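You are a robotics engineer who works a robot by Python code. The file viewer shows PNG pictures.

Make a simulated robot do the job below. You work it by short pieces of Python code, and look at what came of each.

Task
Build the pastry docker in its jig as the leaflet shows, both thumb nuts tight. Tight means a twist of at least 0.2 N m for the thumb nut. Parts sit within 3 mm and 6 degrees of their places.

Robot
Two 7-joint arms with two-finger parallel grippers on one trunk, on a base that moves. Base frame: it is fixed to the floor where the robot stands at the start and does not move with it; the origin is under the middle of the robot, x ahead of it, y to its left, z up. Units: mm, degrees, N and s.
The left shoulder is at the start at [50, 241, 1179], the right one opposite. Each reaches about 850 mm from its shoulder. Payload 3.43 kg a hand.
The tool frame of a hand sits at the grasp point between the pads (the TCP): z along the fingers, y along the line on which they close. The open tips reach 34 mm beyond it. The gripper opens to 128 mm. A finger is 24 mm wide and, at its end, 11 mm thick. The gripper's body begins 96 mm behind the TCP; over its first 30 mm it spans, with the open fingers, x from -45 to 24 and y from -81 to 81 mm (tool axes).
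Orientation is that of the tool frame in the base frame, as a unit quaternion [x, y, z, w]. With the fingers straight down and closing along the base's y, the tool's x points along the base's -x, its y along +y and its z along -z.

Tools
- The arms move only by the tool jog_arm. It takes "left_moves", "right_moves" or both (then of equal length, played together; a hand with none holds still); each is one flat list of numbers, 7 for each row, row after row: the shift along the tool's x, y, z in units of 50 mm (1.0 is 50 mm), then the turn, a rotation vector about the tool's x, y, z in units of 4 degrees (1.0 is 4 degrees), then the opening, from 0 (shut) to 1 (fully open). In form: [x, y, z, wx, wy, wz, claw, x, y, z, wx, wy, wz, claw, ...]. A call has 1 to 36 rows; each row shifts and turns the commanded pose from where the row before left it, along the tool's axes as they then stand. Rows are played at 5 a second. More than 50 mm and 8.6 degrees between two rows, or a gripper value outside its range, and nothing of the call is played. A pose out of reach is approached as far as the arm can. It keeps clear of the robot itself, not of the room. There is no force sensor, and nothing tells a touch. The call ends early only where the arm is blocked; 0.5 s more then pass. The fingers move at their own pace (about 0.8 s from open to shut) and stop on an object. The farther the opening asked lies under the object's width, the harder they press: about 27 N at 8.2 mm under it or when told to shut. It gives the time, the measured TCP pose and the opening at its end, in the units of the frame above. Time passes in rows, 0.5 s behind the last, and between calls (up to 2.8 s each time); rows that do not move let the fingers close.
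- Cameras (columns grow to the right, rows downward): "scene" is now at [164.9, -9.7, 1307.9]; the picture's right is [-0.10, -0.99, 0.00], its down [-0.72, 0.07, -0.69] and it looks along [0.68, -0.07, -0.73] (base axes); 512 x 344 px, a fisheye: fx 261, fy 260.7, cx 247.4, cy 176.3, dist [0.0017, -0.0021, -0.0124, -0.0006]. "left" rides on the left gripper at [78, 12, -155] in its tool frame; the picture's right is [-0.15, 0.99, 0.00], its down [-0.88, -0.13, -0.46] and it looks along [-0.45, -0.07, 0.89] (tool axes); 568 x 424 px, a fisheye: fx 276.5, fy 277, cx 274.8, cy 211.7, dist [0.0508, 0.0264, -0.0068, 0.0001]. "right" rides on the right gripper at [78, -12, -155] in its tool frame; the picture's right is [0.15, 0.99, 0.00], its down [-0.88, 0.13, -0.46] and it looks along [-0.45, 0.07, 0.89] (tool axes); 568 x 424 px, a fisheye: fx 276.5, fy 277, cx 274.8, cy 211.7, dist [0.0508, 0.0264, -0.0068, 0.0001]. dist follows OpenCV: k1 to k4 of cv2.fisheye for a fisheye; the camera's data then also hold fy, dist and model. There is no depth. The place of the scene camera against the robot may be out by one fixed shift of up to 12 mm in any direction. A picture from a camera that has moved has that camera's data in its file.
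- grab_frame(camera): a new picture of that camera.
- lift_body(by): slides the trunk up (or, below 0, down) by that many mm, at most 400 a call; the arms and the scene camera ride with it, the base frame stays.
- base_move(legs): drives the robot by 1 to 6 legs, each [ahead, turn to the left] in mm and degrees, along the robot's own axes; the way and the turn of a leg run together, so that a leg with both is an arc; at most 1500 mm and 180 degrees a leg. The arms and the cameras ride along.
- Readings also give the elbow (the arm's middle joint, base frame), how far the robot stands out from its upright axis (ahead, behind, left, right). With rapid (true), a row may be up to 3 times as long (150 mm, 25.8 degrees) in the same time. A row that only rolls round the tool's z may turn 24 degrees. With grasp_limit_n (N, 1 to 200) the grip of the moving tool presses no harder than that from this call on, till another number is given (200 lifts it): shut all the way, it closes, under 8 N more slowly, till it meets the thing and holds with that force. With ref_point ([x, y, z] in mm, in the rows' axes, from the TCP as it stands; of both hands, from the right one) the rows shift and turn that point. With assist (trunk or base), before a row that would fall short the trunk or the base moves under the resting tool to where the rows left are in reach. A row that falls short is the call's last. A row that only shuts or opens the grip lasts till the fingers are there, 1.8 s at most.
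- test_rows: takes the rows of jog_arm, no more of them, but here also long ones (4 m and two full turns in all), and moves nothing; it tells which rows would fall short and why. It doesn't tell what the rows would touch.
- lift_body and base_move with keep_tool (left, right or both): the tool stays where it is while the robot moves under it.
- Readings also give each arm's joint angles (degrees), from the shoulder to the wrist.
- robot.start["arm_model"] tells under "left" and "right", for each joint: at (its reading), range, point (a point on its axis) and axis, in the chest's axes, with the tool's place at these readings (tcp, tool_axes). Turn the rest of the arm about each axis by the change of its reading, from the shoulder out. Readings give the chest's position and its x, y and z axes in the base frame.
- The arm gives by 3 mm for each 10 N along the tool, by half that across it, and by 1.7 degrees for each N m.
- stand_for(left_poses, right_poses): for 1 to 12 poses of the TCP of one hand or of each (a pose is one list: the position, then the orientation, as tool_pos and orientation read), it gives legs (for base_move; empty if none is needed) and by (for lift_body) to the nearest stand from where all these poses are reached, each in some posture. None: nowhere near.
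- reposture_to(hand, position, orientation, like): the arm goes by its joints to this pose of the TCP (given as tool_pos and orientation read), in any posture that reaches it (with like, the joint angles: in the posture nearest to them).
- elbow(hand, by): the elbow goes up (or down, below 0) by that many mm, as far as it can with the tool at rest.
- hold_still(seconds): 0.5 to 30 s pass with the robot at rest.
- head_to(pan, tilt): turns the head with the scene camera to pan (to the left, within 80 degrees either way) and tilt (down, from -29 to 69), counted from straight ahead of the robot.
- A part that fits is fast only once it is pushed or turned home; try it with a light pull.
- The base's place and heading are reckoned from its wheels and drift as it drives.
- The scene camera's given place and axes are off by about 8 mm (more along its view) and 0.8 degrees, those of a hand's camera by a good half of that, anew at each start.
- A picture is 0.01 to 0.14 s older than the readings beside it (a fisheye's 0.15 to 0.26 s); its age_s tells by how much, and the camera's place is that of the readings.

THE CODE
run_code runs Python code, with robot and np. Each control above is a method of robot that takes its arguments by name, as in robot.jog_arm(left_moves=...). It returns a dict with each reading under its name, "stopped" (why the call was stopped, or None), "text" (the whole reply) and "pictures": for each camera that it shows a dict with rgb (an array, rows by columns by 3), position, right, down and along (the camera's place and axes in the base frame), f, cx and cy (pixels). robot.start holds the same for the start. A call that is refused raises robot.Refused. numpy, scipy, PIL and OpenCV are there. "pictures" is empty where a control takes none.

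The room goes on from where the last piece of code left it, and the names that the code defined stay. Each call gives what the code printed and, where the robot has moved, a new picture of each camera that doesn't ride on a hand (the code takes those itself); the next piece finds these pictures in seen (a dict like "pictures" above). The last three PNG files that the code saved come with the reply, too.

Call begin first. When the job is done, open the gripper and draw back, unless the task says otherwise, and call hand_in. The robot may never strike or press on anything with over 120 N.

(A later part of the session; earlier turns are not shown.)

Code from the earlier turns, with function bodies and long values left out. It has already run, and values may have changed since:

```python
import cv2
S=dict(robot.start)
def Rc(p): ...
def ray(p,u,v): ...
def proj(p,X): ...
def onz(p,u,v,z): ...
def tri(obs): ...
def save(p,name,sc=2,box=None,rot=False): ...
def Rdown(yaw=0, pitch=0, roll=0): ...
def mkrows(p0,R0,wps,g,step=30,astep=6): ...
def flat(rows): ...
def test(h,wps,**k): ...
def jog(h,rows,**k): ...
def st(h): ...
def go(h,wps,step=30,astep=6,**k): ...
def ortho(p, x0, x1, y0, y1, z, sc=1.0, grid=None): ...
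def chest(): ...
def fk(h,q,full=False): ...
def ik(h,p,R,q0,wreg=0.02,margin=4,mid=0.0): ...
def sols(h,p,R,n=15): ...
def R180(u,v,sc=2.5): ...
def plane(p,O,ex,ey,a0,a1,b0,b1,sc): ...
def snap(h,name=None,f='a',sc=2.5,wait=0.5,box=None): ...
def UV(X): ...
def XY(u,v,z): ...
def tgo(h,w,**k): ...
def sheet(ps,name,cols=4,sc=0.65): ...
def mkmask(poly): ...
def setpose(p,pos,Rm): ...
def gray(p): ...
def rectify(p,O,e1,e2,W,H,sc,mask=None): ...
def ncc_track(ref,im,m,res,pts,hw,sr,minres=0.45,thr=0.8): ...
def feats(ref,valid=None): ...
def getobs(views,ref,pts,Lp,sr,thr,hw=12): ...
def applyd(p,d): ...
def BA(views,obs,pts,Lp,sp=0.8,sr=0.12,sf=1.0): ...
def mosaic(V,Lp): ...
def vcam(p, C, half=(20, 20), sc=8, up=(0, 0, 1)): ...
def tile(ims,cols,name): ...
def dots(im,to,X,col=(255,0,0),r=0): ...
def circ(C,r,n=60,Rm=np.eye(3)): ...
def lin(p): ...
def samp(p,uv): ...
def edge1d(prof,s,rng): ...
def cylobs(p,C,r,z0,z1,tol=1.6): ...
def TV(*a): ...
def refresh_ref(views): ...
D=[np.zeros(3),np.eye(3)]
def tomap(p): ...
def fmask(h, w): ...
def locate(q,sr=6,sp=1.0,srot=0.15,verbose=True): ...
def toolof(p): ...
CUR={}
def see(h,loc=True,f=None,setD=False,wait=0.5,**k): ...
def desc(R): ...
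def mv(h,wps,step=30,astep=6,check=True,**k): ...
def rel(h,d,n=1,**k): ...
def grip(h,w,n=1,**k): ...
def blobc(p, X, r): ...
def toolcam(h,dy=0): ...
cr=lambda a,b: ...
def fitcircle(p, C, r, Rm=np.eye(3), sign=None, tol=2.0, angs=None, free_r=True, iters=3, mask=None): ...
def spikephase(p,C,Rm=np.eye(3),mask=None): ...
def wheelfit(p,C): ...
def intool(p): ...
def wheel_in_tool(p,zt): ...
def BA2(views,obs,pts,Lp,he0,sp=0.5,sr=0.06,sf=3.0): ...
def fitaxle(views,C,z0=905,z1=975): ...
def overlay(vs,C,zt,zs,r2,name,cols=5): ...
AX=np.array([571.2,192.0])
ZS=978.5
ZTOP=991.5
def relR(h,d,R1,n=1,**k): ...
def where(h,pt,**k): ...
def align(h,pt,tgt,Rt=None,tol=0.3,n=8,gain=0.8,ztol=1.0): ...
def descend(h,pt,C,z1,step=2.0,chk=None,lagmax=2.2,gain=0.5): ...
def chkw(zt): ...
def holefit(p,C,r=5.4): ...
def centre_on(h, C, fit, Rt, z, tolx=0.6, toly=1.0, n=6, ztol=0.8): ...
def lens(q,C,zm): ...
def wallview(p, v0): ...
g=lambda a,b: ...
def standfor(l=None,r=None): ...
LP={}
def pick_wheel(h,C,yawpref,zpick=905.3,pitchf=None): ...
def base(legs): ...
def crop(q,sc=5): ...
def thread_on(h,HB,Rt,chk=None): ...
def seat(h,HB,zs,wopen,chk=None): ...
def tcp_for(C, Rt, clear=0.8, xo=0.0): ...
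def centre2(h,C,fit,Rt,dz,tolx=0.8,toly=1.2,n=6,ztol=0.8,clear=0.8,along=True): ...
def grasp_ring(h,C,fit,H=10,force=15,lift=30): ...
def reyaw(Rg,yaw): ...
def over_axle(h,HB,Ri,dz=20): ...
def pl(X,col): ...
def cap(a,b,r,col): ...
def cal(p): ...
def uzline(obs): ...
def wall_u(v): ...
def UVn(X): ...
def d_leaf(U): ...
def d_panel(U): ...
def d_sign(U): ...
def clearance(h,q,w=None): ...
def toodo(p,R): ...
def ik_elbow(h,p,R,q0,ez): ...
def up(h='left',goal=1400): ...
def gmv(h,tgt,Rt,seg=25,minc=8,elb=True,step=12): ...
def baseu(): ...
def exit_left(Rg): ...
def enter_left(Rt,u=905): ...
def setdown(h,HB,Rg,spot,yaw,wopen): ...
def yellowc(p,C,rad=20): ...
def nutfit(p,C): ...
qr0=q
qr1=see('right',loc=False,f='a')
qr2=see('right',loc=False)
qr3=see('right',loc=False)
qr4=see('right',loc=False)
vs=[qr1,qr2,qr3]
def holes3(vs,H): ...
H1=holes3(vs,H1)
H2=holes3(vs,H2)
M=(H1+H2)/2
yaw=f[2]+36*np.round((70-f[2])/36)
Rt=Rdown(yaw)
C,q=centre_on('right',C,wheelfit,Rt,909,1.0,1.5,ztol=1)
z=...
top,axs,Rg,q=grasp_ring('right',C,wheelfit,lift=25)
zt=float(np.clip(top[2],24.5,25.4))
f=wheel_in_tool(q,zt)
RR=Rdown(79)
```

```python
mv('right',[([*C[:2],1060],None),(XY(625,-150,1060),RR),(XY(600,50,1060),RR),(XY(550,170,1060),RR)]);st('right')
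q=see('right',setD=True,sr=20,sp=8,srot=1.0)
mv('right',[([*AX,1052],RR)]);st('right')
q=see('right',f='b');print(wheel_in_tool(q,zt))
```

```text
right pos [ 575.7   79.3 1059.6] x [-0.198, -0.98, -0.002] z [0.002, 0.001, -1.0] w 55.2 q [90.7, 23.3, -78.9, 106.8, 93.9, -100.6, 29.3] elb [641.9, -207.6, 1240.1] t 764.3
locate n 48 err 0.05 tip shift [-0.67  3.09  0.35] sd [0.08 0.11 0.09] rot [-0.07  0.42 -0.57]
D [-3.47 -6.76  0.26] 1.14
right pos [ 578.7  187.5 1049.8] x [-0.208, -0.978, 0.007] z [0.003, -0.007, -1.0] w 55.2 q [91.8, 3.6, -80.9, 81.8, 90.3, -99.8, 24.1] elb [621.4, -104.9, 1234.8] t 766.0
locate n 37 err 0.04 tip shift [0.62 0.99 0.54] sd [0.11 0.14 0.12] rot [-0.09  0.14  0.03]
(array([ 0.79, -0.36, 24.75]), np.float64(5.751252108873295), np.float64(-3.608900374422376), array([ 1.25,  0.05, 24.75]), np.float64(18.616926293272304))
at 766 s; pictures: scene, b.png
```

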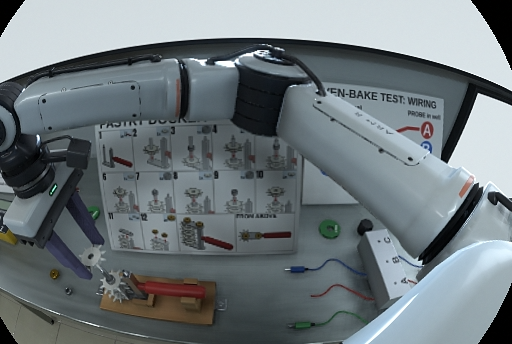

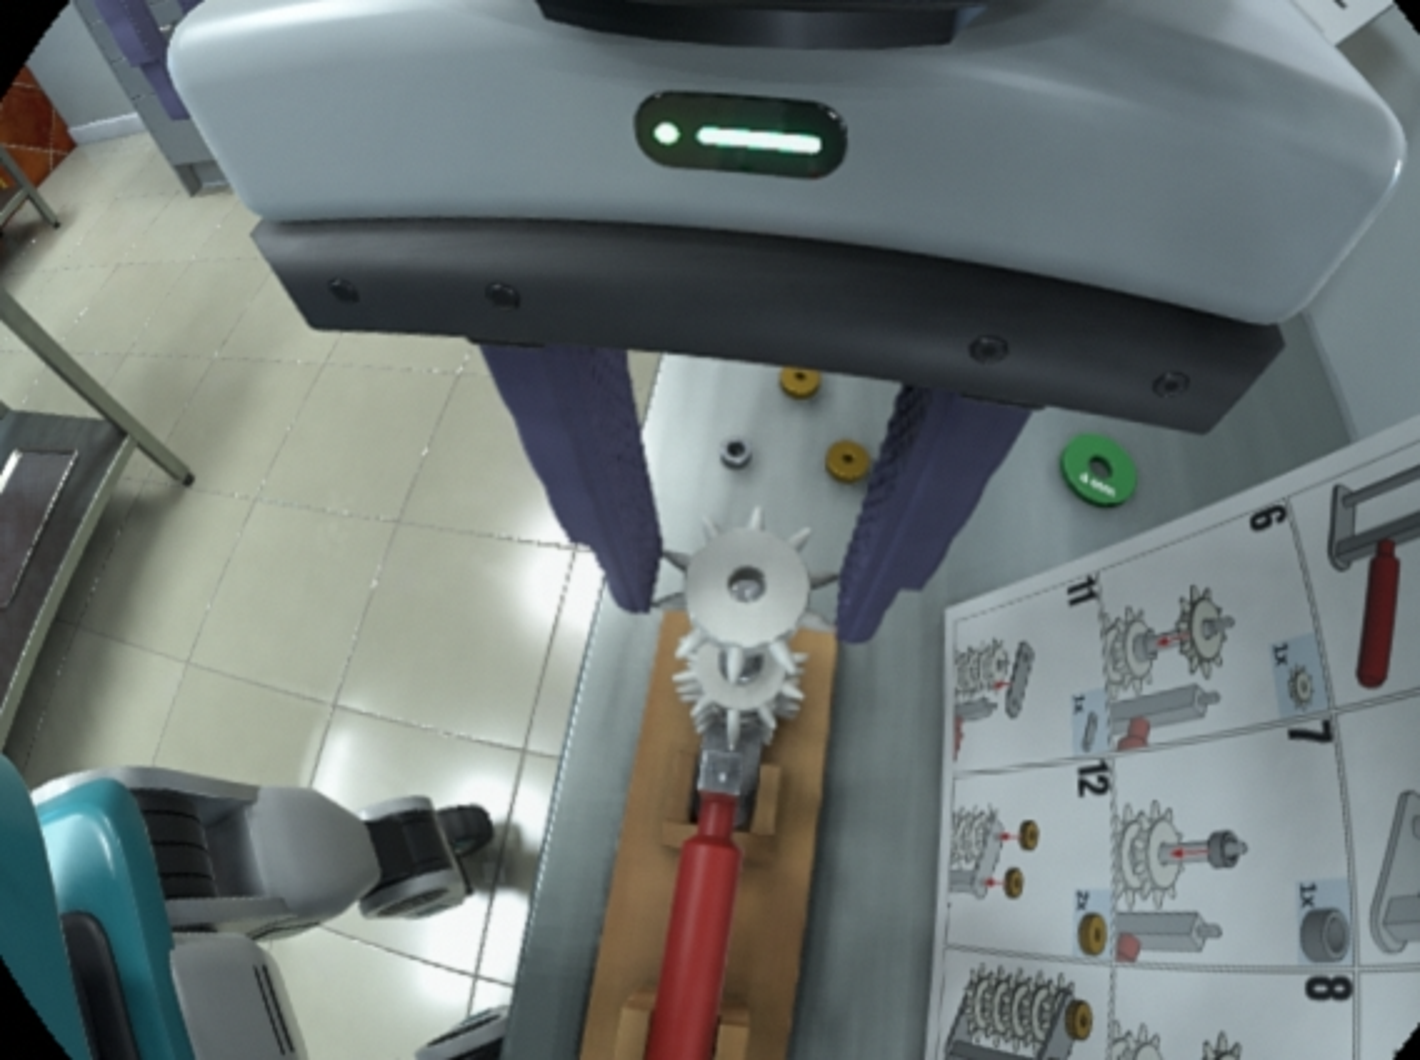

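```python
HB=np.array([1.0,-0.35,34.75])
lag=thread_on('right',HB,RR,chkw(zt));D[0][2]=0
if not lag:
    z,q=seat('right',HB,945.5,72)
```

```text
locate n 37 err 0.04 tip shift [0.71 0.79 0.69] sd [0.11 0.15 0.12] rot [-0.09  0.2   0.07]
D [-1.95 -6.59  0.85] 1.17
  align 0 err [ -0.4    0.45 -19.14] ang 0.39 n 37
  align 1 err [ 0.92  0.18 -0.57] ang 0.40 n 35
  align 2 err [-0.23  0.49 -0.68] ang 0.38 n 35
  align 0 err [ -0.19   0.49 -15.68] ang 0.38 n 35
  align 1 err [-0.07 -0.14  0.82] ang 0.40 n 33
  cmd 978.3 at [  0.1   -0.   978.74] n 32 (array([ 0.71, -0.14]), np.float64(0.6)) 55.2
  cmd 975.9 at [  0.13   0.04 976.55] n 32 (array([ 0.63, -0.25]), np.float64(-0.0)) 55.2
  cmd 973.5 at [  0.4    0.59 973.96] n 32 (array([ 0.62, -0.33]), np.float64(-0.0)) 55.2
  cmd 971.5 at [  0.17  -0.03 971.48] n 32 (array([ 0.68, -0.25]), np.float64(-0.1)) 55.2
  cmd 959.5 at [  0.05  -0.1  960.12] n 30  55.2
  cmd 950.0 at [ -0.03  -0.29 950.69] n 28  55.2
  cmd 949.2 at [ -0.25  -0.72 949.35] n 28  55.2
  cmd 947.7 at [ -0.24  -0.8  948.1 ] n 28  55.2
  cmd 946.2 at [ -0.15   0.05 946.76] n 28  55.2
  cmd 944.7 at [ -0.2    0.09 946.68] n 28  55.2
LAG
stopped at 946.6779975459565
71.9
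locate n 37 err 0.06 tip shift [-1.71  0.57  1.25] sd [0.1  0.14 0.12] rot [-0.12  0.22  0.08]
at 786 s; pictures: scene, a.png, b.png
```

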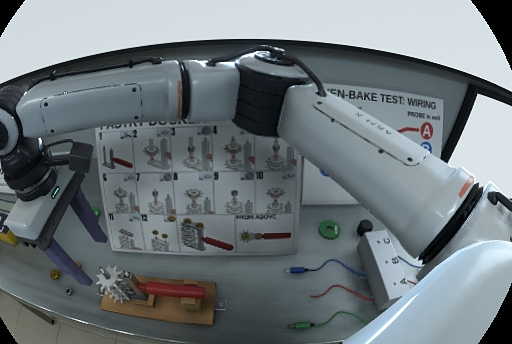

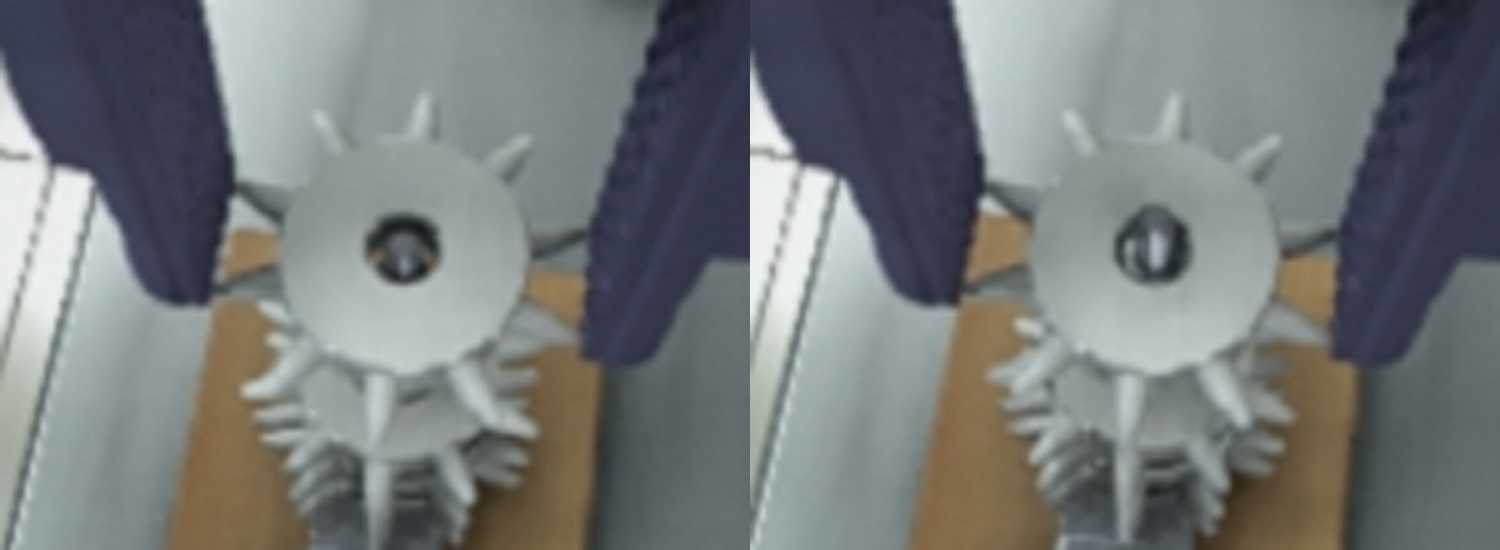

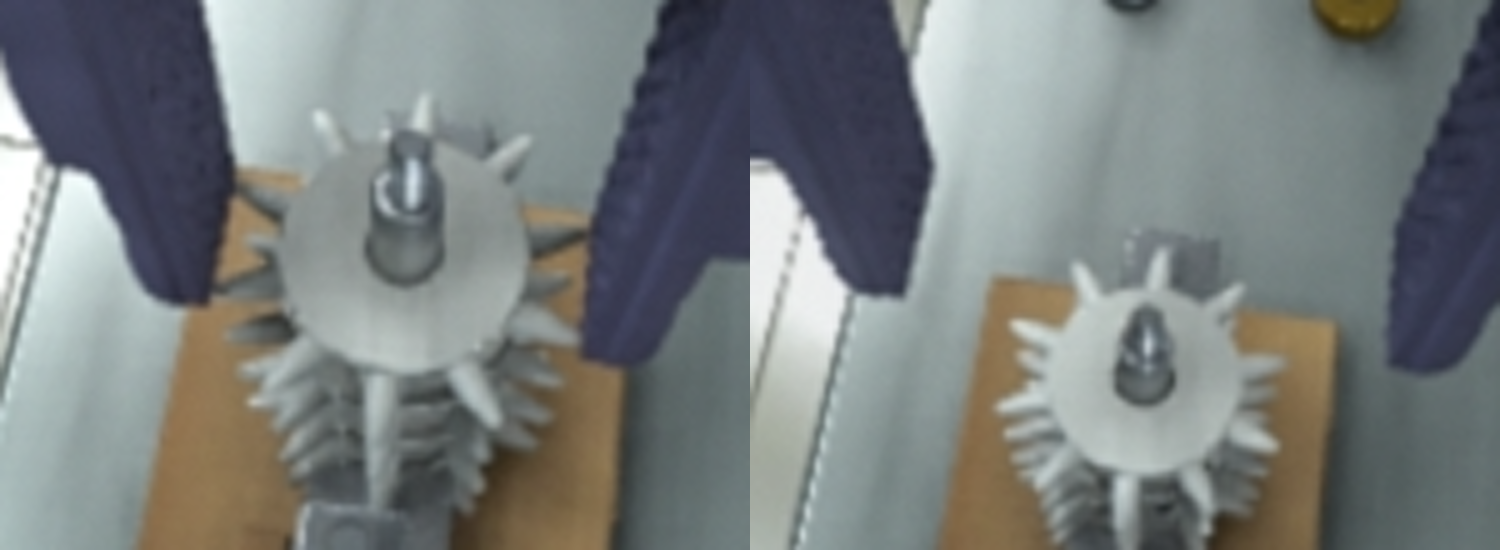

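```python
MID=AX+np.array([-4.8,-24.5])
SV=[]
grip('right',100,3)
for yaw,pit,off in [(79,0,(0,0)),(40,15,(10,10)),(-5,20,(30,0)),(-50,10,(10,-10)),(20,25,(45,25)),(79,25,(5,25)),(125,15,(-5,15)),(110,0,(0,0))]:
    Rt=Rdown(yaw,pit)
    try:
        mv('right',[([MID[0]+off[0],MID[1]+off[1],1045],Rt)]);q=see('right');SV.append(q)
    except RuntimeError: pass
PO=AX+50*np.array([-np.cos(np.radians(79)),-np.sin(np.radians(79))])
def overlay2(vs,C,name,sq=False):
    ims=[]
    for v in vs:
        im,to,_=vcam(v,[*C,ZTOP-7],(17,19),10);dots(im,to,circ([*C,ZTOP],3,30))
        dots(im,to,circ([*C,ZS],3 if sq else 5,40),(0,255,0))
        if sq:
            e1=np.array([*(AX-PO)/np.linalg.norm(AX-PO),0]);e2=np.array([-e1[1],e1[0],0]);t=np.linspace(-7,7,15)[:,None]
            dots(im,to,np.vstack([np.array([*C,ZS])+s*7*a+t*b for s in(1,-1) for a,b in((e1,e2),(e2,e1))]),(255,255,0))
        ims.append(im)
    tile(ims,4,name)
overlay2(SV,AX,'a');overlay2(SV,PO,'b',True)
```

```text
locate n 37 err 0.05 tip shift [-0.96  1.48  1.59] sd [0.09 0.15 0.14] rot [-0.2   0.18  0.12]
locate n 38 err 0.04 tip shift [-0.27  2.23  0.49] sd [0.2  0.14 0.18] rot [-0.13 -0.04 -0.03]
locate n 46 err 0.05 tip shift [-0.52  1.91  0.59] sd [0.16 0.09 0.14] rot [-0.06 -0.13  0.07]
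locate n 16 err 0.06 tip shift [0.59 2.11 0.37] sd [0.32 0.21 0.35] rot [0.1  0.15 0.14]
locate n 46 err 0.05 tip shift [ 0.39  1.43 -0.19] sd [0.13 0.1  0.14] rot [ 0.04 -0.07  0.13]
locate n 27 err 0.05 tip shift [-1.53  0.91  1.83] sd [0.09 0.16 0.12] rot [-0.13  0.05 -0.01]
locate n 7 err 0.07 tip shift [-1.02  1.    0.48] sd [0.24 0.38 0.37] rot [-0.09  0.06  0.01]
locate n 25 err 0.06 tip shift [-0.85  0.53  1.08] sd [0.12 0.16 0.12] rot [-0.04  0.16  0.24]
at 806 s; pictures: scene, a.png, b.png
```

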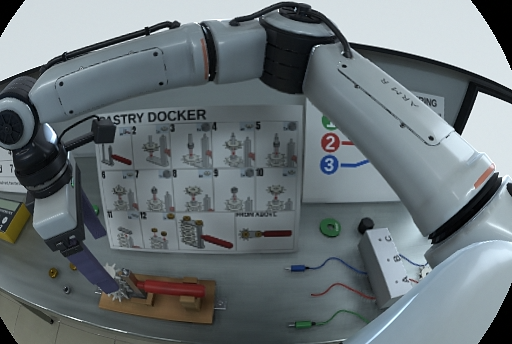

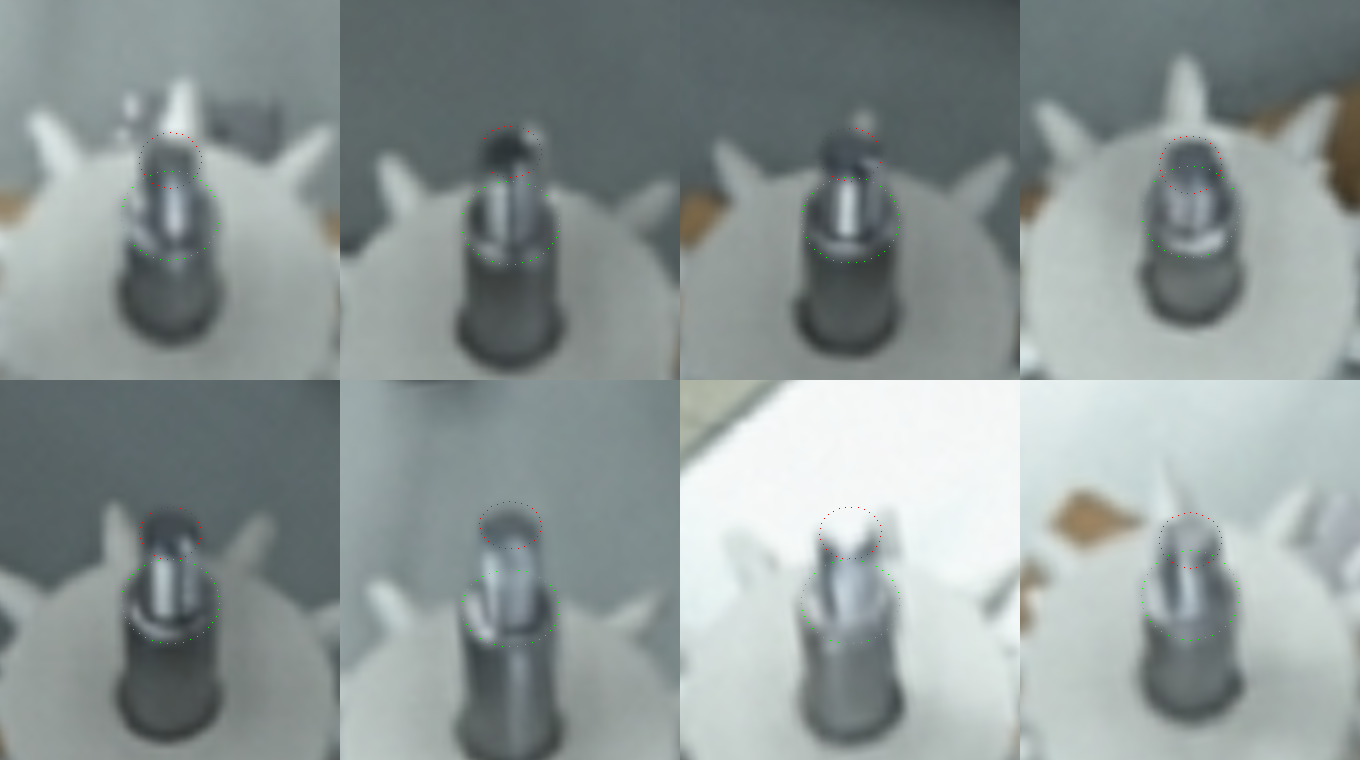

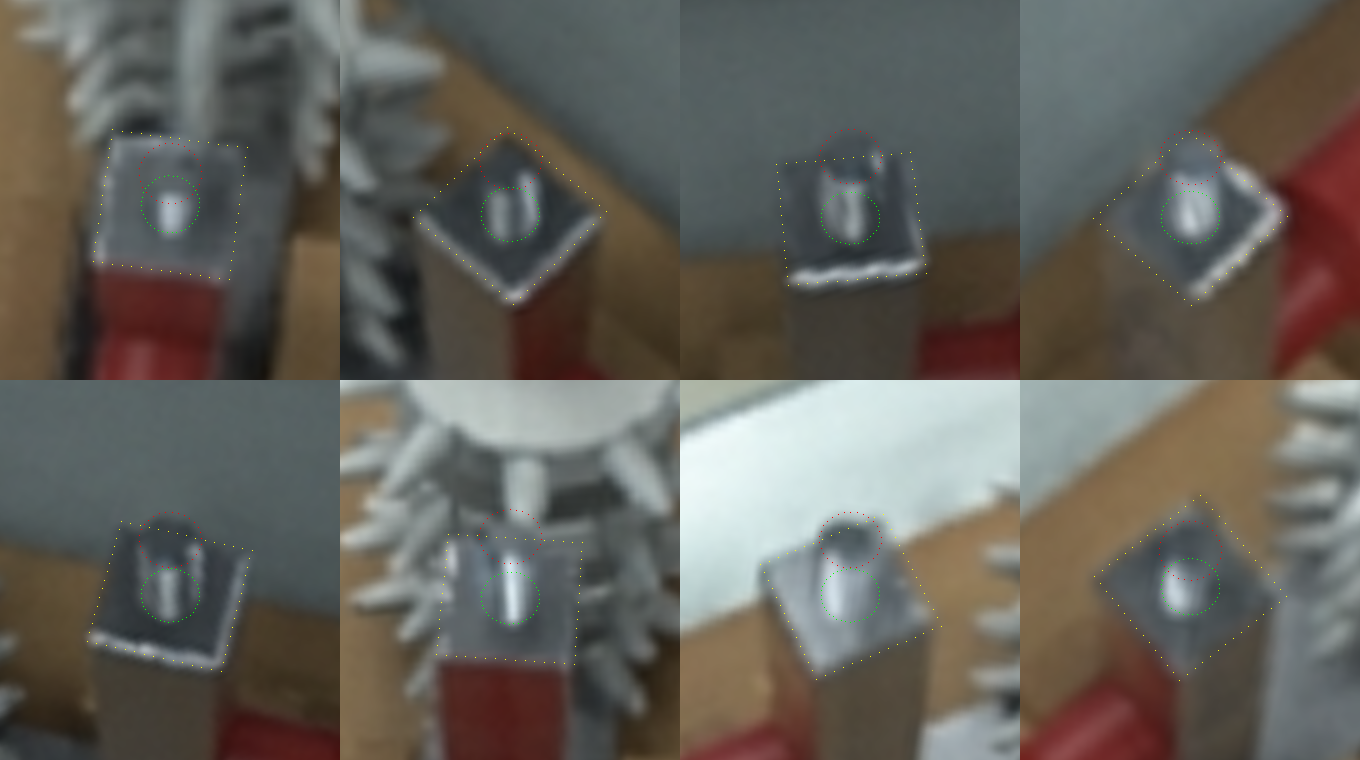

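```python
D[0][1]+=1.3;D[0][0]-=0.4
see('right',loc=False);grip('right',72,3)
mv('right',[(XY(560,170,1060),Rdown(79)),(XY(600,50,1060),Rdown(60)),(XY(625,-150,1060),Rdown(30)),(XY(600,-385,1060),Rdown(0))]);st('right')
see('left',loc=False);grip('left',30,3)
C=np.array([574.8,335.3,879.8]);Rt=Rdown(-70)
mv('left',[(XY(420,470,1050),Rdown(-40)),([*C[:2],1000],Rt),([*C[:2],945],Rt)]);st('left')
q=see('left',loc=False);C=onz(q,*blobc(q,C,9),879.8);print(C)
C,q=centre2('left',C,holefit,Rt,14,1.5,1.5,ztol=2)
C,q=centre2('left',C,holefit,Rt,0,1.0,1.5,clear=0.3)
top,axs,Rg,q=grasp_ring('left',C,holefit,lift=25)
assert 15<S['left_grip_width']<18
print(lens(q,top,top[2]+5))
```

```text
right pos [ 521.  -482.7 1059.8] x [-1.0, 0.022, -0.004] z [0.004, 0.002, -1.0] w 72.4 q [89.1, 137.6, -75.7, 124.4, 98.5, -100.6, 12.7] elb [230.1, -522.0, 1240.2] t 813.7
left pos [582.4 331.3 943.9] x [-0.322, 0.947, -0.002] z [-0.005, -0.004, -1.0] w 30.0 q [91.4, 34.9, -101.5, 89.7, 91.5, -79.5, -40.4] elb [320.8, 468.3, 1232.8] t 819.3
[576.59 333.95 879.8 ]
  centre 0 part [576.98 333.33 879.8 ] err tool [-2.88  2.48 24.84] yaw -70.04 z [-0.0032, -0.0035]
  centre 1 part [577.03 335.38 879.8 ] err tool [ 1.23 -0.07  0.5 ] yaw -70.01 z [-0.0032, -0.0016]
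  centre 0 part [576.81 335.37 879.8 ] err tool [ 1.29 -0.09 14.91] yaw -70.00 z [-0.0034, -0.0019]
  centre 1 part [576.81 335.67 879.8 ] err tool [ 0.43 -0.38 -0.58] yaw -70.05 z [-0.0033, -0.0032]
width 17.0 before [ 0.45 -0.28 24.62] after [ 0.26  0.44 24.72] axis [0. 0. 1.]
17.0
(array([-0.1 , -0.75, 29.67]), np.float64(4.331497195635348))
at 827 s; pictures: scene, a.png
```

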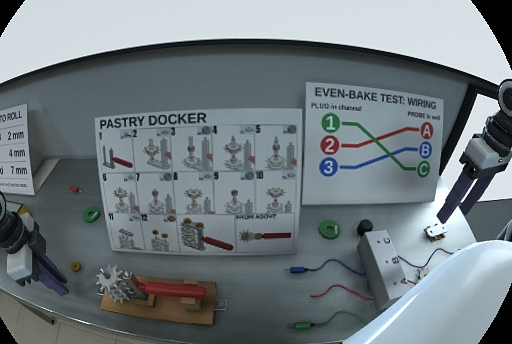

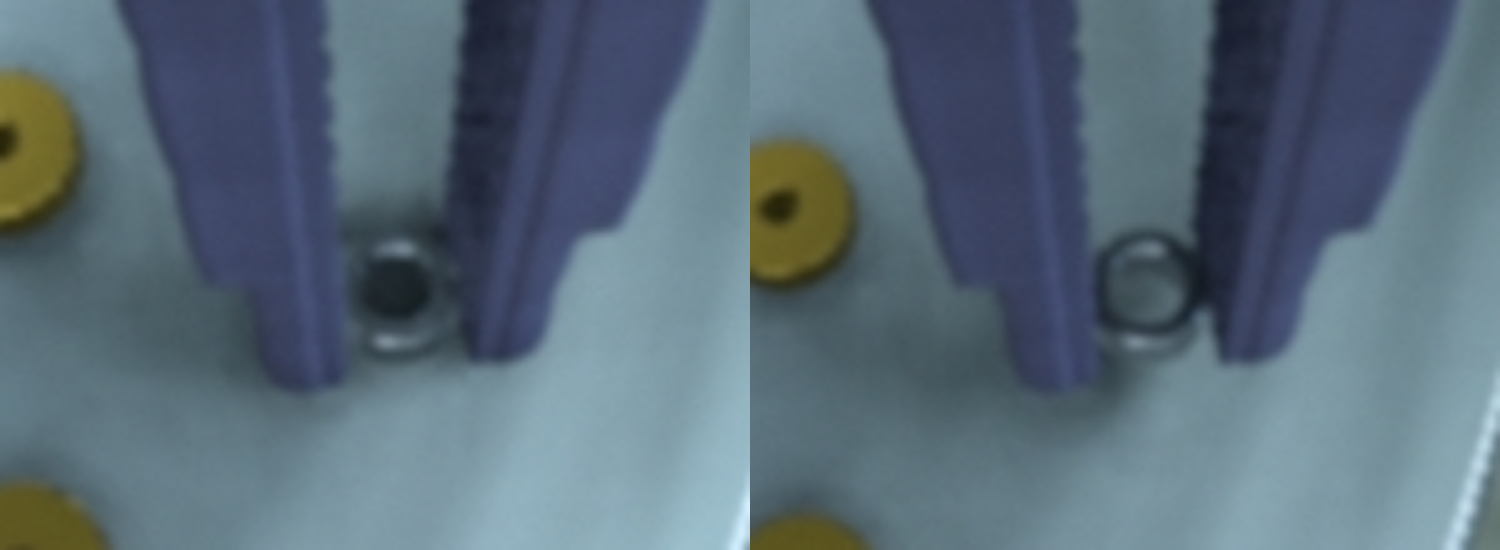

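```python
top[1]=0.35;HB=top+10*axs;Ri=reyaw(Rg,-101)
mv('left',[([*C[:2],1050],None),(over_axle('left',HB,Ri,25),Ri)]);st('left')
lag=thread_on('left',HB,Ri);D[0][2]=0
if not lag:
    z,q=seat('left',HB,956,30)
```

```text
left pos [ 577.2  183.9 1049.9] x [0.214, 0.977, -0.001] z [-0.006, 0.001, -1.0] w 17.0 q [100.6, 19.5, -92.2, 95.3, 100.2, -90.6, -50.4] elb [379.4, 406.9, 1276.7] t 829.8
locate n 37 err 0.06 tip shift [-1.18  0.31 -1.63] sd [0.09 0.13 0.13] rot [-0.03 -0.    0.18]
D [-4.29 -3.21 -1.66] 1.01
  align 0 err [  0.84   0.43 -18.42] ang 0.13 n 37
  align 1 err [ 0.72  1.27 -0.27] ang 0.14 n 31
  align 2 err [-0.46 -0.12 -0.26] ang 0.13 n 31
  align 0 err [ -0.49  -0.18 -15.29] ang 0.12 n 31
  align 1 err [-0.54 -0.02 -0.41] ang 0.13 n 26
  align 2 err [ 0.5  -0.08 -0.45] ang 0.13 n 26
  align 3 err [-0.52  0.06 -0.38] ang 0.16 n 26
  align 4 err [ 0.3  -1.15 -0.3 ] ang 0.13 n 26
  align 5 err [-0.28 -0.33 -0.23] ang 0.15 n 26
  align 6 err [-0.26 -0.41 -0.28] ang 0.14 n 26
  align 7 err [-0.06  0.69 -0.24] ang 0.14 n 26
  align 8 err [-0.09  0.57 -0.23] ang 0.13 n 26
  align 9 err [ 0.71 -0.65 -0.24] ang 0.12 n 25
  cmd 979.3 at [ -0.63   0.62 979.08] n 25  17.0
  cmd 976.9 at [  0.33   0.32 977.01] n 25  17.0
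  cmd 974.5 at [ -0.38  -0.5  974.36] n 25  17.0
  cmd 972.1 at [ -0.36  -0.53 972.22] n 26  17.0
  cmd 971.5 at [ -0.19  -0.01 972.28] n 25  17.0
  cmd 960.5 at [ -0.03   0.24 958.95] n 23  17.0
  cmd 957.5 at [  0.82  -0.09 958.04] n 23  17.0
  cmd 956.0 at [  0.32   0.16 956.51] n 23  17.0
  cmd 954.5 at [  0.37  -0.05 955.37] n 23  17.0
  cmd 953.0 at [  0.45  -0.13 955.28] n 23  17.0
LAG
stopped at 955.2770444027537
30.0
locate n 37 err 0.05 tip shift [ 0.22 -0.02 -2.38] sd [0.09 0.12 0.12] rot [ 0.01  0.14 -0.09]
at 856 s; pictures: scene, a.png, b.png
```

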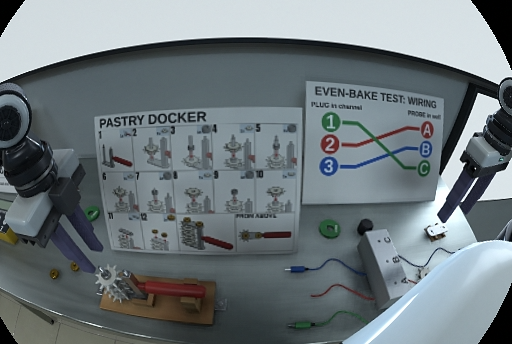

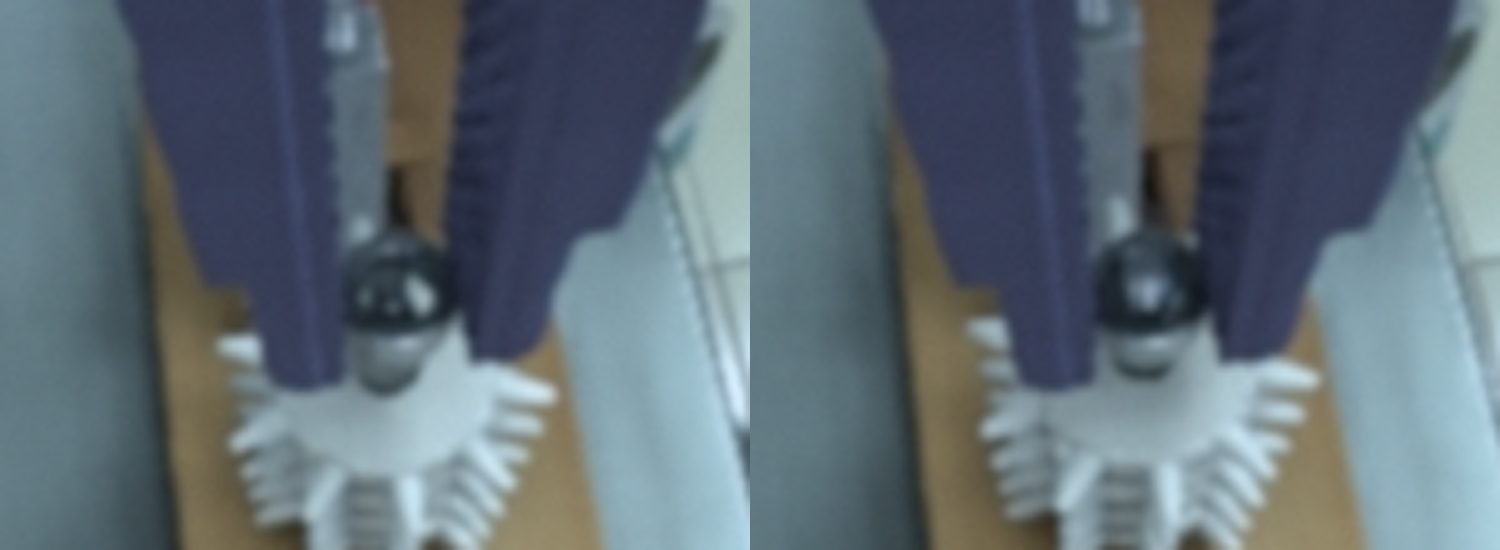

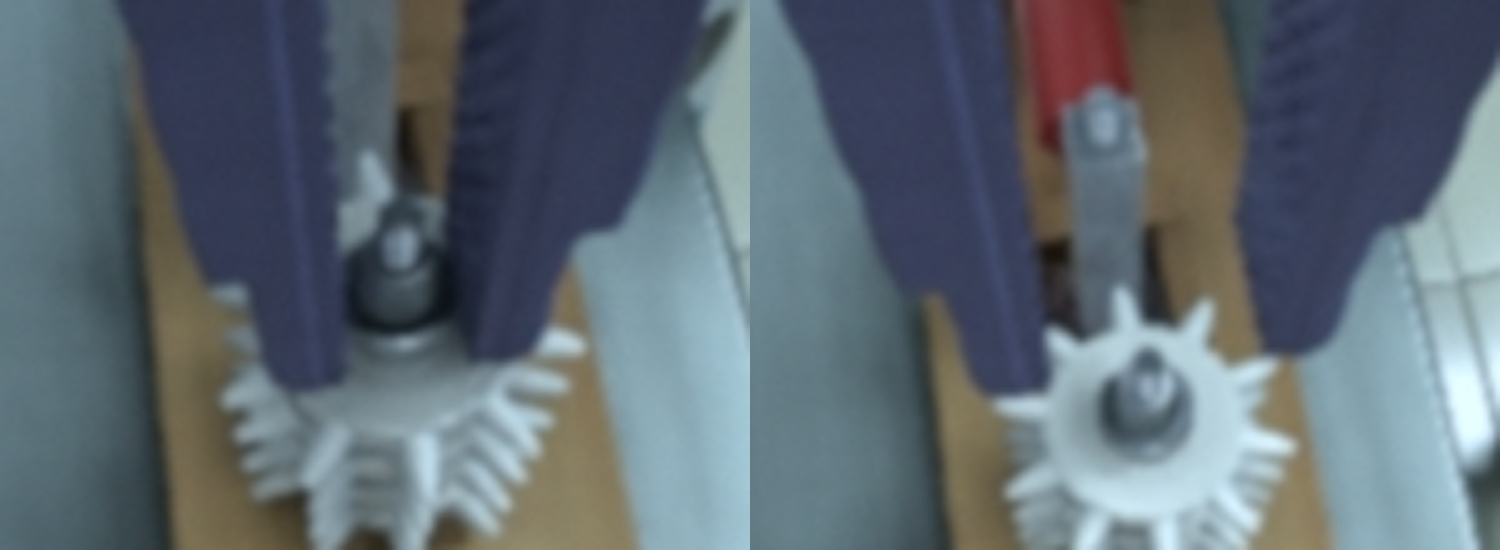

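```python
mv('left',[(XY(470,480,1060),Rdown(-60))])
see('right',loc=False)
C=np.array([*LP['wD'][:2],879.8]);
mv('right',[([C[0]+55,C[1],1000],Rdown(-10)),([C[0]+55,C[1],960],Rdown(-10))]);st('right')
q=see('right',loc=False);C=onz(q,*blobc(q,C,14),879.8);f=wheelfit(q,C);f=wheelfit(q,f[0]);print(f);C=f[0];ph=f[2]
sc=7;x1=C[0]+60;y1=C[1]+65
im=ortho(q,C[0]-60,x1,C[1]-65,y1,872,sc)
cols=[(255,0,0),(0,255,0),(0,128,255),(255,255,0),(255,0,255)]
for k in range(5):
    yaw=ph+36*k-72;m=Rdown(yaw).as_matrix()
    for sg in(1,-1):
        X=np.array([C+m@[x,sg*y,0] for x,y in[(-11.5,29.5),(11.5,29.5),(11.5,40),(-11.5,40)]])
        cv2.polylines(im,[np.stack([(y1-X[:,1])*sc,(x1-X[:,0])*sc],1).astype(np.int32)],True,cols[k],1)
    cv2.putText(im,'%.0f'%yaw,(10,20+22*k),0,.7,cols[k],2)
save(im,'a',1)
```

```text
right pos [ 519.  -469.   960.2] x [-0.981, 0.193, 0.002] z [-0.002, 0.0, -1.0] w 72.4 q [89.8, 138.6, -95.8, 128.4, 86.5, -85.4, 24.8] elb [224.3, -520.2, 1221.0] t 860.5
(array([ 470.01, -457.06,  879.8 ]), np.float64(5.337383372355519), np.float64(21.012499970341768), array([ 469.98, -456.99,  879.8 ]), np.float64(19.113270223603525))
at 861 s; pictures: scene, a.png
```

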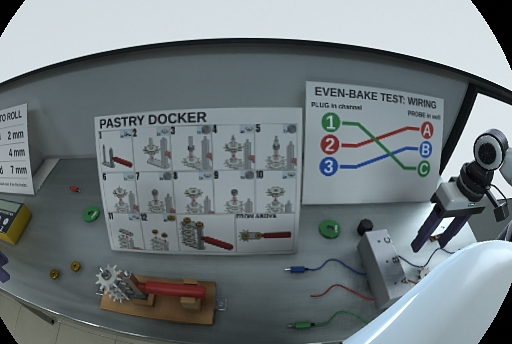

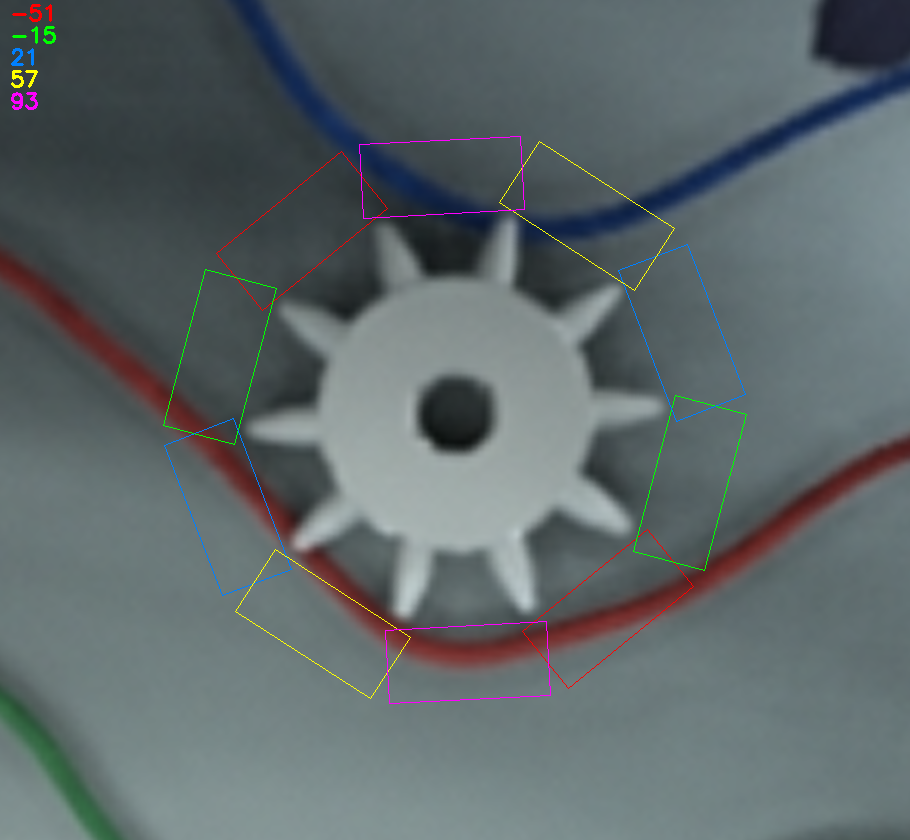

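```python
qcab=q
Rt=Rdown(ph-36,-5);print(grip('right',60.5,4))
T=tcp_for(C,Rt)
mv('right',[(T+[0,0,45],Rt),(T+[0,0,20],Rt)]);st('right')
C,q=centre2('right',C,wheelfit,Rt,13,1.0,0.8,ztol=2,along=False);print(wheelfit(q,C)[2])
C,q=centre2('right',C,wheelfit,Rt,0,0.9,1.3,clear=0.6,n=4)
save(crop(q,7),'b',1);print(CUR['right'][0],tcp_for(C,Rt,0.6))
```

```text
65.1
right pos [ 466.1 -464.5  924.8] x [-0.957, 0.276, 0.089] z [-0.085, 0.024, -0.996] w 60.0 q [87.3, 143.8, -103.8, 130.9, 83.7, -81.5, 27.1] elb [197.1, -509.8, 1230.2] t 864.0
  centre 0 part [ 470.39 -457.05  879.8 ] err tool [-2.91  0.71  6.74] yaw -14.99 z [-0.0851, 0.0186]
  centre 1 part [ 469.67 -458.14  879.8 ] err tool [ 0.66 -0.37 -0.15] yaw -14.98 z [-0.0845, 0.0207]
20.553570231982658
  centre 0 part [ 469.87 -458.32  879.8 ] err tool [-0.71 -0.46 12.98] yaw -14.99 z [-0.0845, 0.0207]
  centre 1 part [ 470.38 -457.94  879.8 ] err tool [1.36 0.78 0.06] yaw -14.98 z [-0.0853, 0.0193]
  centre 2 part [ 471.2 -457.8  879.8] err tool [ 0.08 -0.31  0.31] yaw -15.05 z [-0.0876, 0.0194]
[ 473.93 -458.2   906.43] [ 473.75 -458.48  906.13]
at 868 s; pictures: scene, b.png
```

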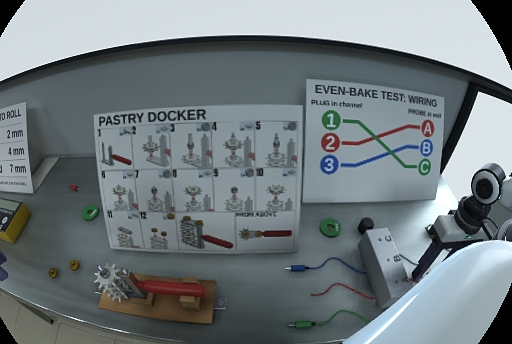

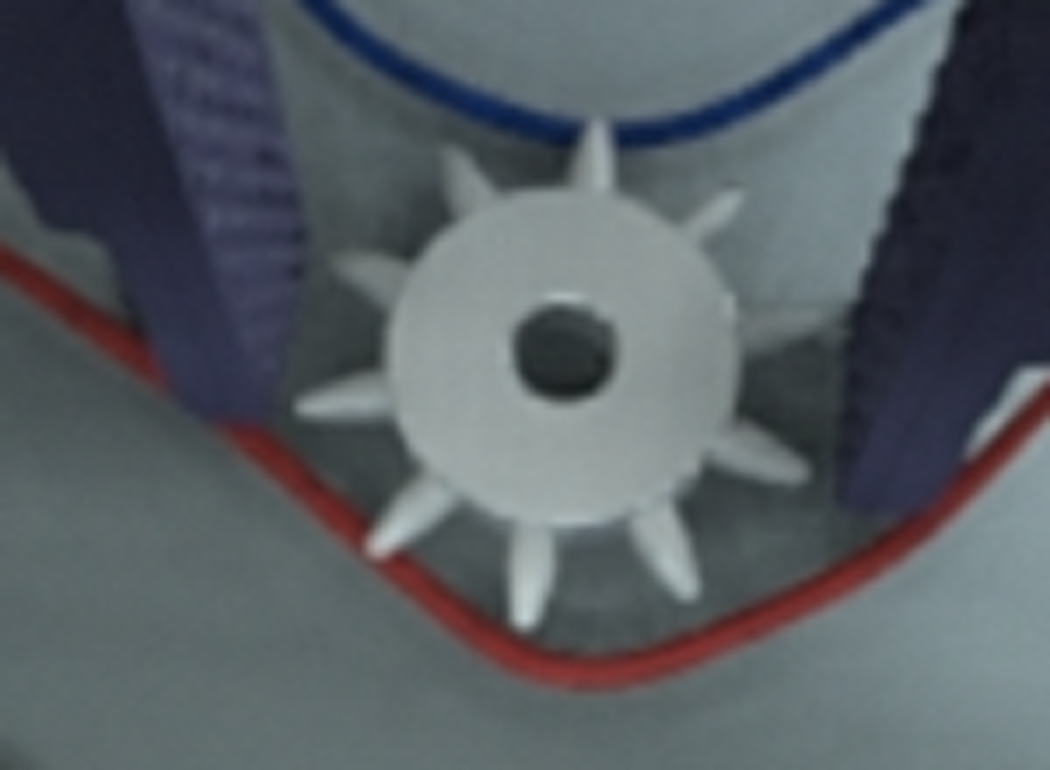

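```python
top,axs,Rg,q=grasp_ring('right',C,wheelfit,lift=25)
HB=top+10*axs;print(HB,wheel_in_tool(q,top[2]))
```

```text
width 54.9 before [ 0.33 -0.21 26.76] after [ 0.3  -0.52 26.66] axis [-0.09  0.    1.  ]
54.9
[-0.58 -0.48 36.67] (array([ 0.44, -0.54, 26.71]), np.float64(5.9366185014385415), np.float64(-1.5890677528902657), array([ 0.24, -0.47, 26.71]), np.float64(19.574121186322166))
at 872 s; pictures: scene, a.png
```

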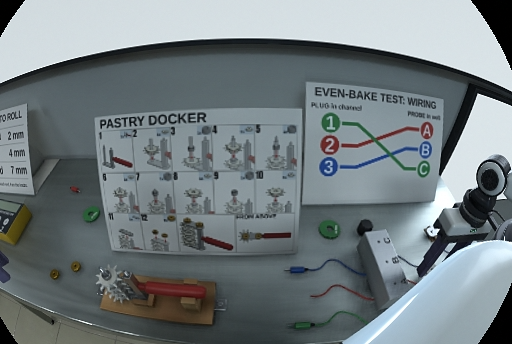

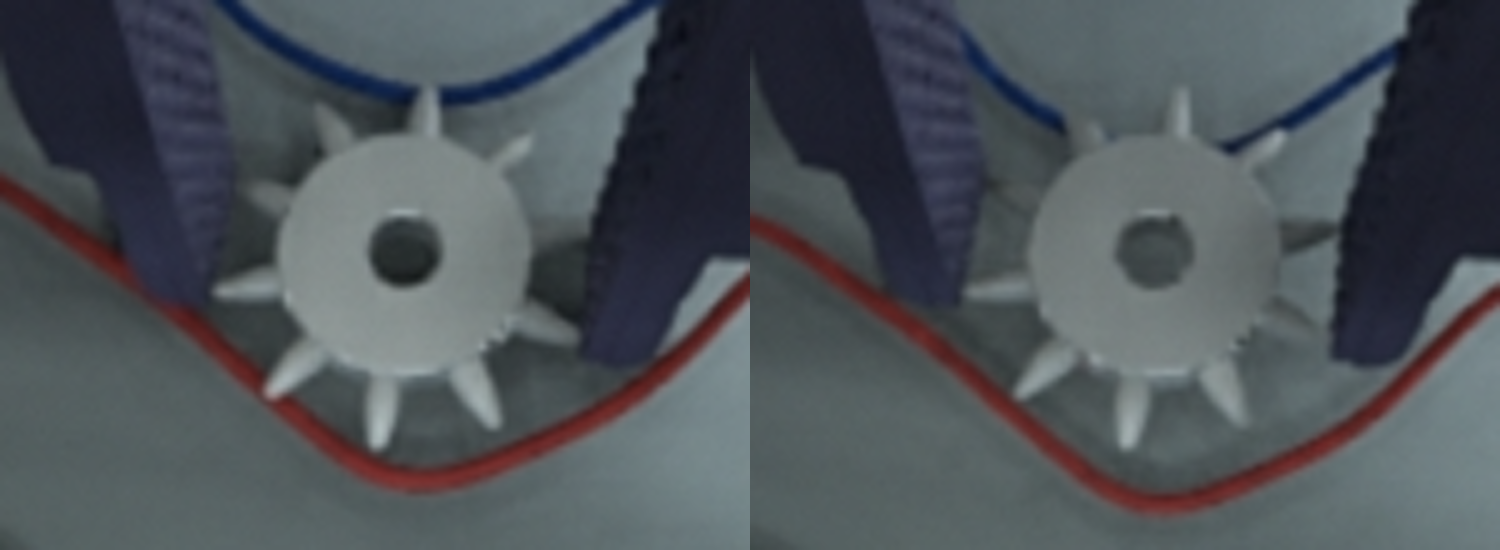

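```python
HB[1]=-0.4;Ri=reyaw(Rg,79)
mv('right',[(XY(570,-385,975),None),(XY(610,-385,1060),None),(XY(625,-150,1060),reyaw(Rg,40)),(XY(600,50,1060),Ri),(XY(550,170,1060),Ri)],step=25);st('right')
q=see('right',verbose=False)
mv('right',[(over_axle('right',HB,Ri,25),Ri)]);st('right')
lag=thread_on('right',HB,Ri,chkw(top[2]));D[0][2]=0
if not lag:
    z,q=seat('right',HB,966,72)
```

```text
right pos [ 575.1   74.5 1062.1] x [-0.214, -0.973, 0.083] z [-0.008, -0.083, -0.997] w 54.9 q [95.8, 21.1, -83.4, 103.5, 99.2, -101.5, 29.4] elb [644.3, -195.8, 1256.2] t 878.8
right pos [ 577.4  189.2 1051. ] x [-0.201, -0.975, 0.09] z [-0.009, -0.09, -0.996] w 54.9 q [95.8, -0.3, -85.9, 75.3, 96.1, -100.4, 21.8] elb [611.3, -85.0, 1255.5] t 880.5
locate n 39 err 0.06 tip shift [ 1.58 -0.62  0.39] sd [0.12 0.14 0.13] rot [-0.19  0.15 -0.04]
D [-2.   -5.39  0.19] 1.1
  align 0 err [  2.02  -0.82 -18.59] ang 0.46 n 39
  align 1 err [-1.45  0.88  0.88] ang 0.61 n 37
  align 2 err [-0.77 -0.27 -0.32] ang 0.16 n 37
  align 3 err [-0.7  -0.29 -0.25] ang 0.14 n 37
  align 0 err [ -0.73  -0.28 -15.25] ang 0.13 n 37
  align 1 err [ 0.28 -0.34  0.07] ang 0.15 n 35
  align 2 err [ 0.27  0.63 -0.06] ang 0.16 n 36
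  align 3 err [ 0.39  0.56 -0.06] ang 0.17 n 36
  align 4 err [ 0.21 -0.43 -0.04] ang 0.17 n 35
  align 5 err [ 0.16 -0.42 -0.06] ang 0.16 n 35
  align 6 err [ 0.17 -0.42 -0.06] ang 0.16 n 35
  align 7 err [ 0.19 -0.42 -0.05] ang 0.17 n 35
  align 8 err [-0.78  0.5  -0.48] ang 0.15 n 35
  align 9 err [-0.68  0.45 -0.41] ang 0.14 n 35
  cmd 979.5 at [  0.1    0.36 979.19] n 34 (array([ 0.13, -0.14]), np.float64(-7.2)) 54.9
  cmd 977.1 at [  0.17   0.29 977.11] n 34 (array([ 0.08, -0.14]), np.float64(-4.8)) 54.9
  cmd 974.7 at [  0.16   0.32 974.53] n 33 (array([ 0.01, -0.19]), np.float64(-3.8)) 54.9
  cmd 972.3 at [  0.12   0.38 972.39] n 33 (array([-0.41, -0.22]), np.float64(-3.1)) 54.9
  cmd 971.5 at [  0.56  -0.22 971.48] n 33 (array([ 0.18, -0.41]), np.float64(-4.3)) 54.9
  cmd 970.5 at [  0.48  -0.16 970.39] n 33  54.9
  cmd 968.9 at [ -0.21   0.13 968.78] n 33  54.9
  cmd 967.4 at [ -0.21   0.09 967.12] n 33  54.9
  cmd 965.9 at [ -0.2    0.11 966.1 ] n 33  54.9
  cmd 964.4 at [ -0.27  -0.23 964.94] n 33  54.9
  cmd 962.9 at [ -0.38  -0.27 964.79] n 33  54.9
LAG
stopped at 964.787786619206
72.0
locate n 38 err 0.06 tip shift [-0.84 -0.21  0.24] sd [0.11 0.13 0.13] rot [-0.16  0.15  0.07]
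at 908 s; pictures: scene, a.png, b.png
```

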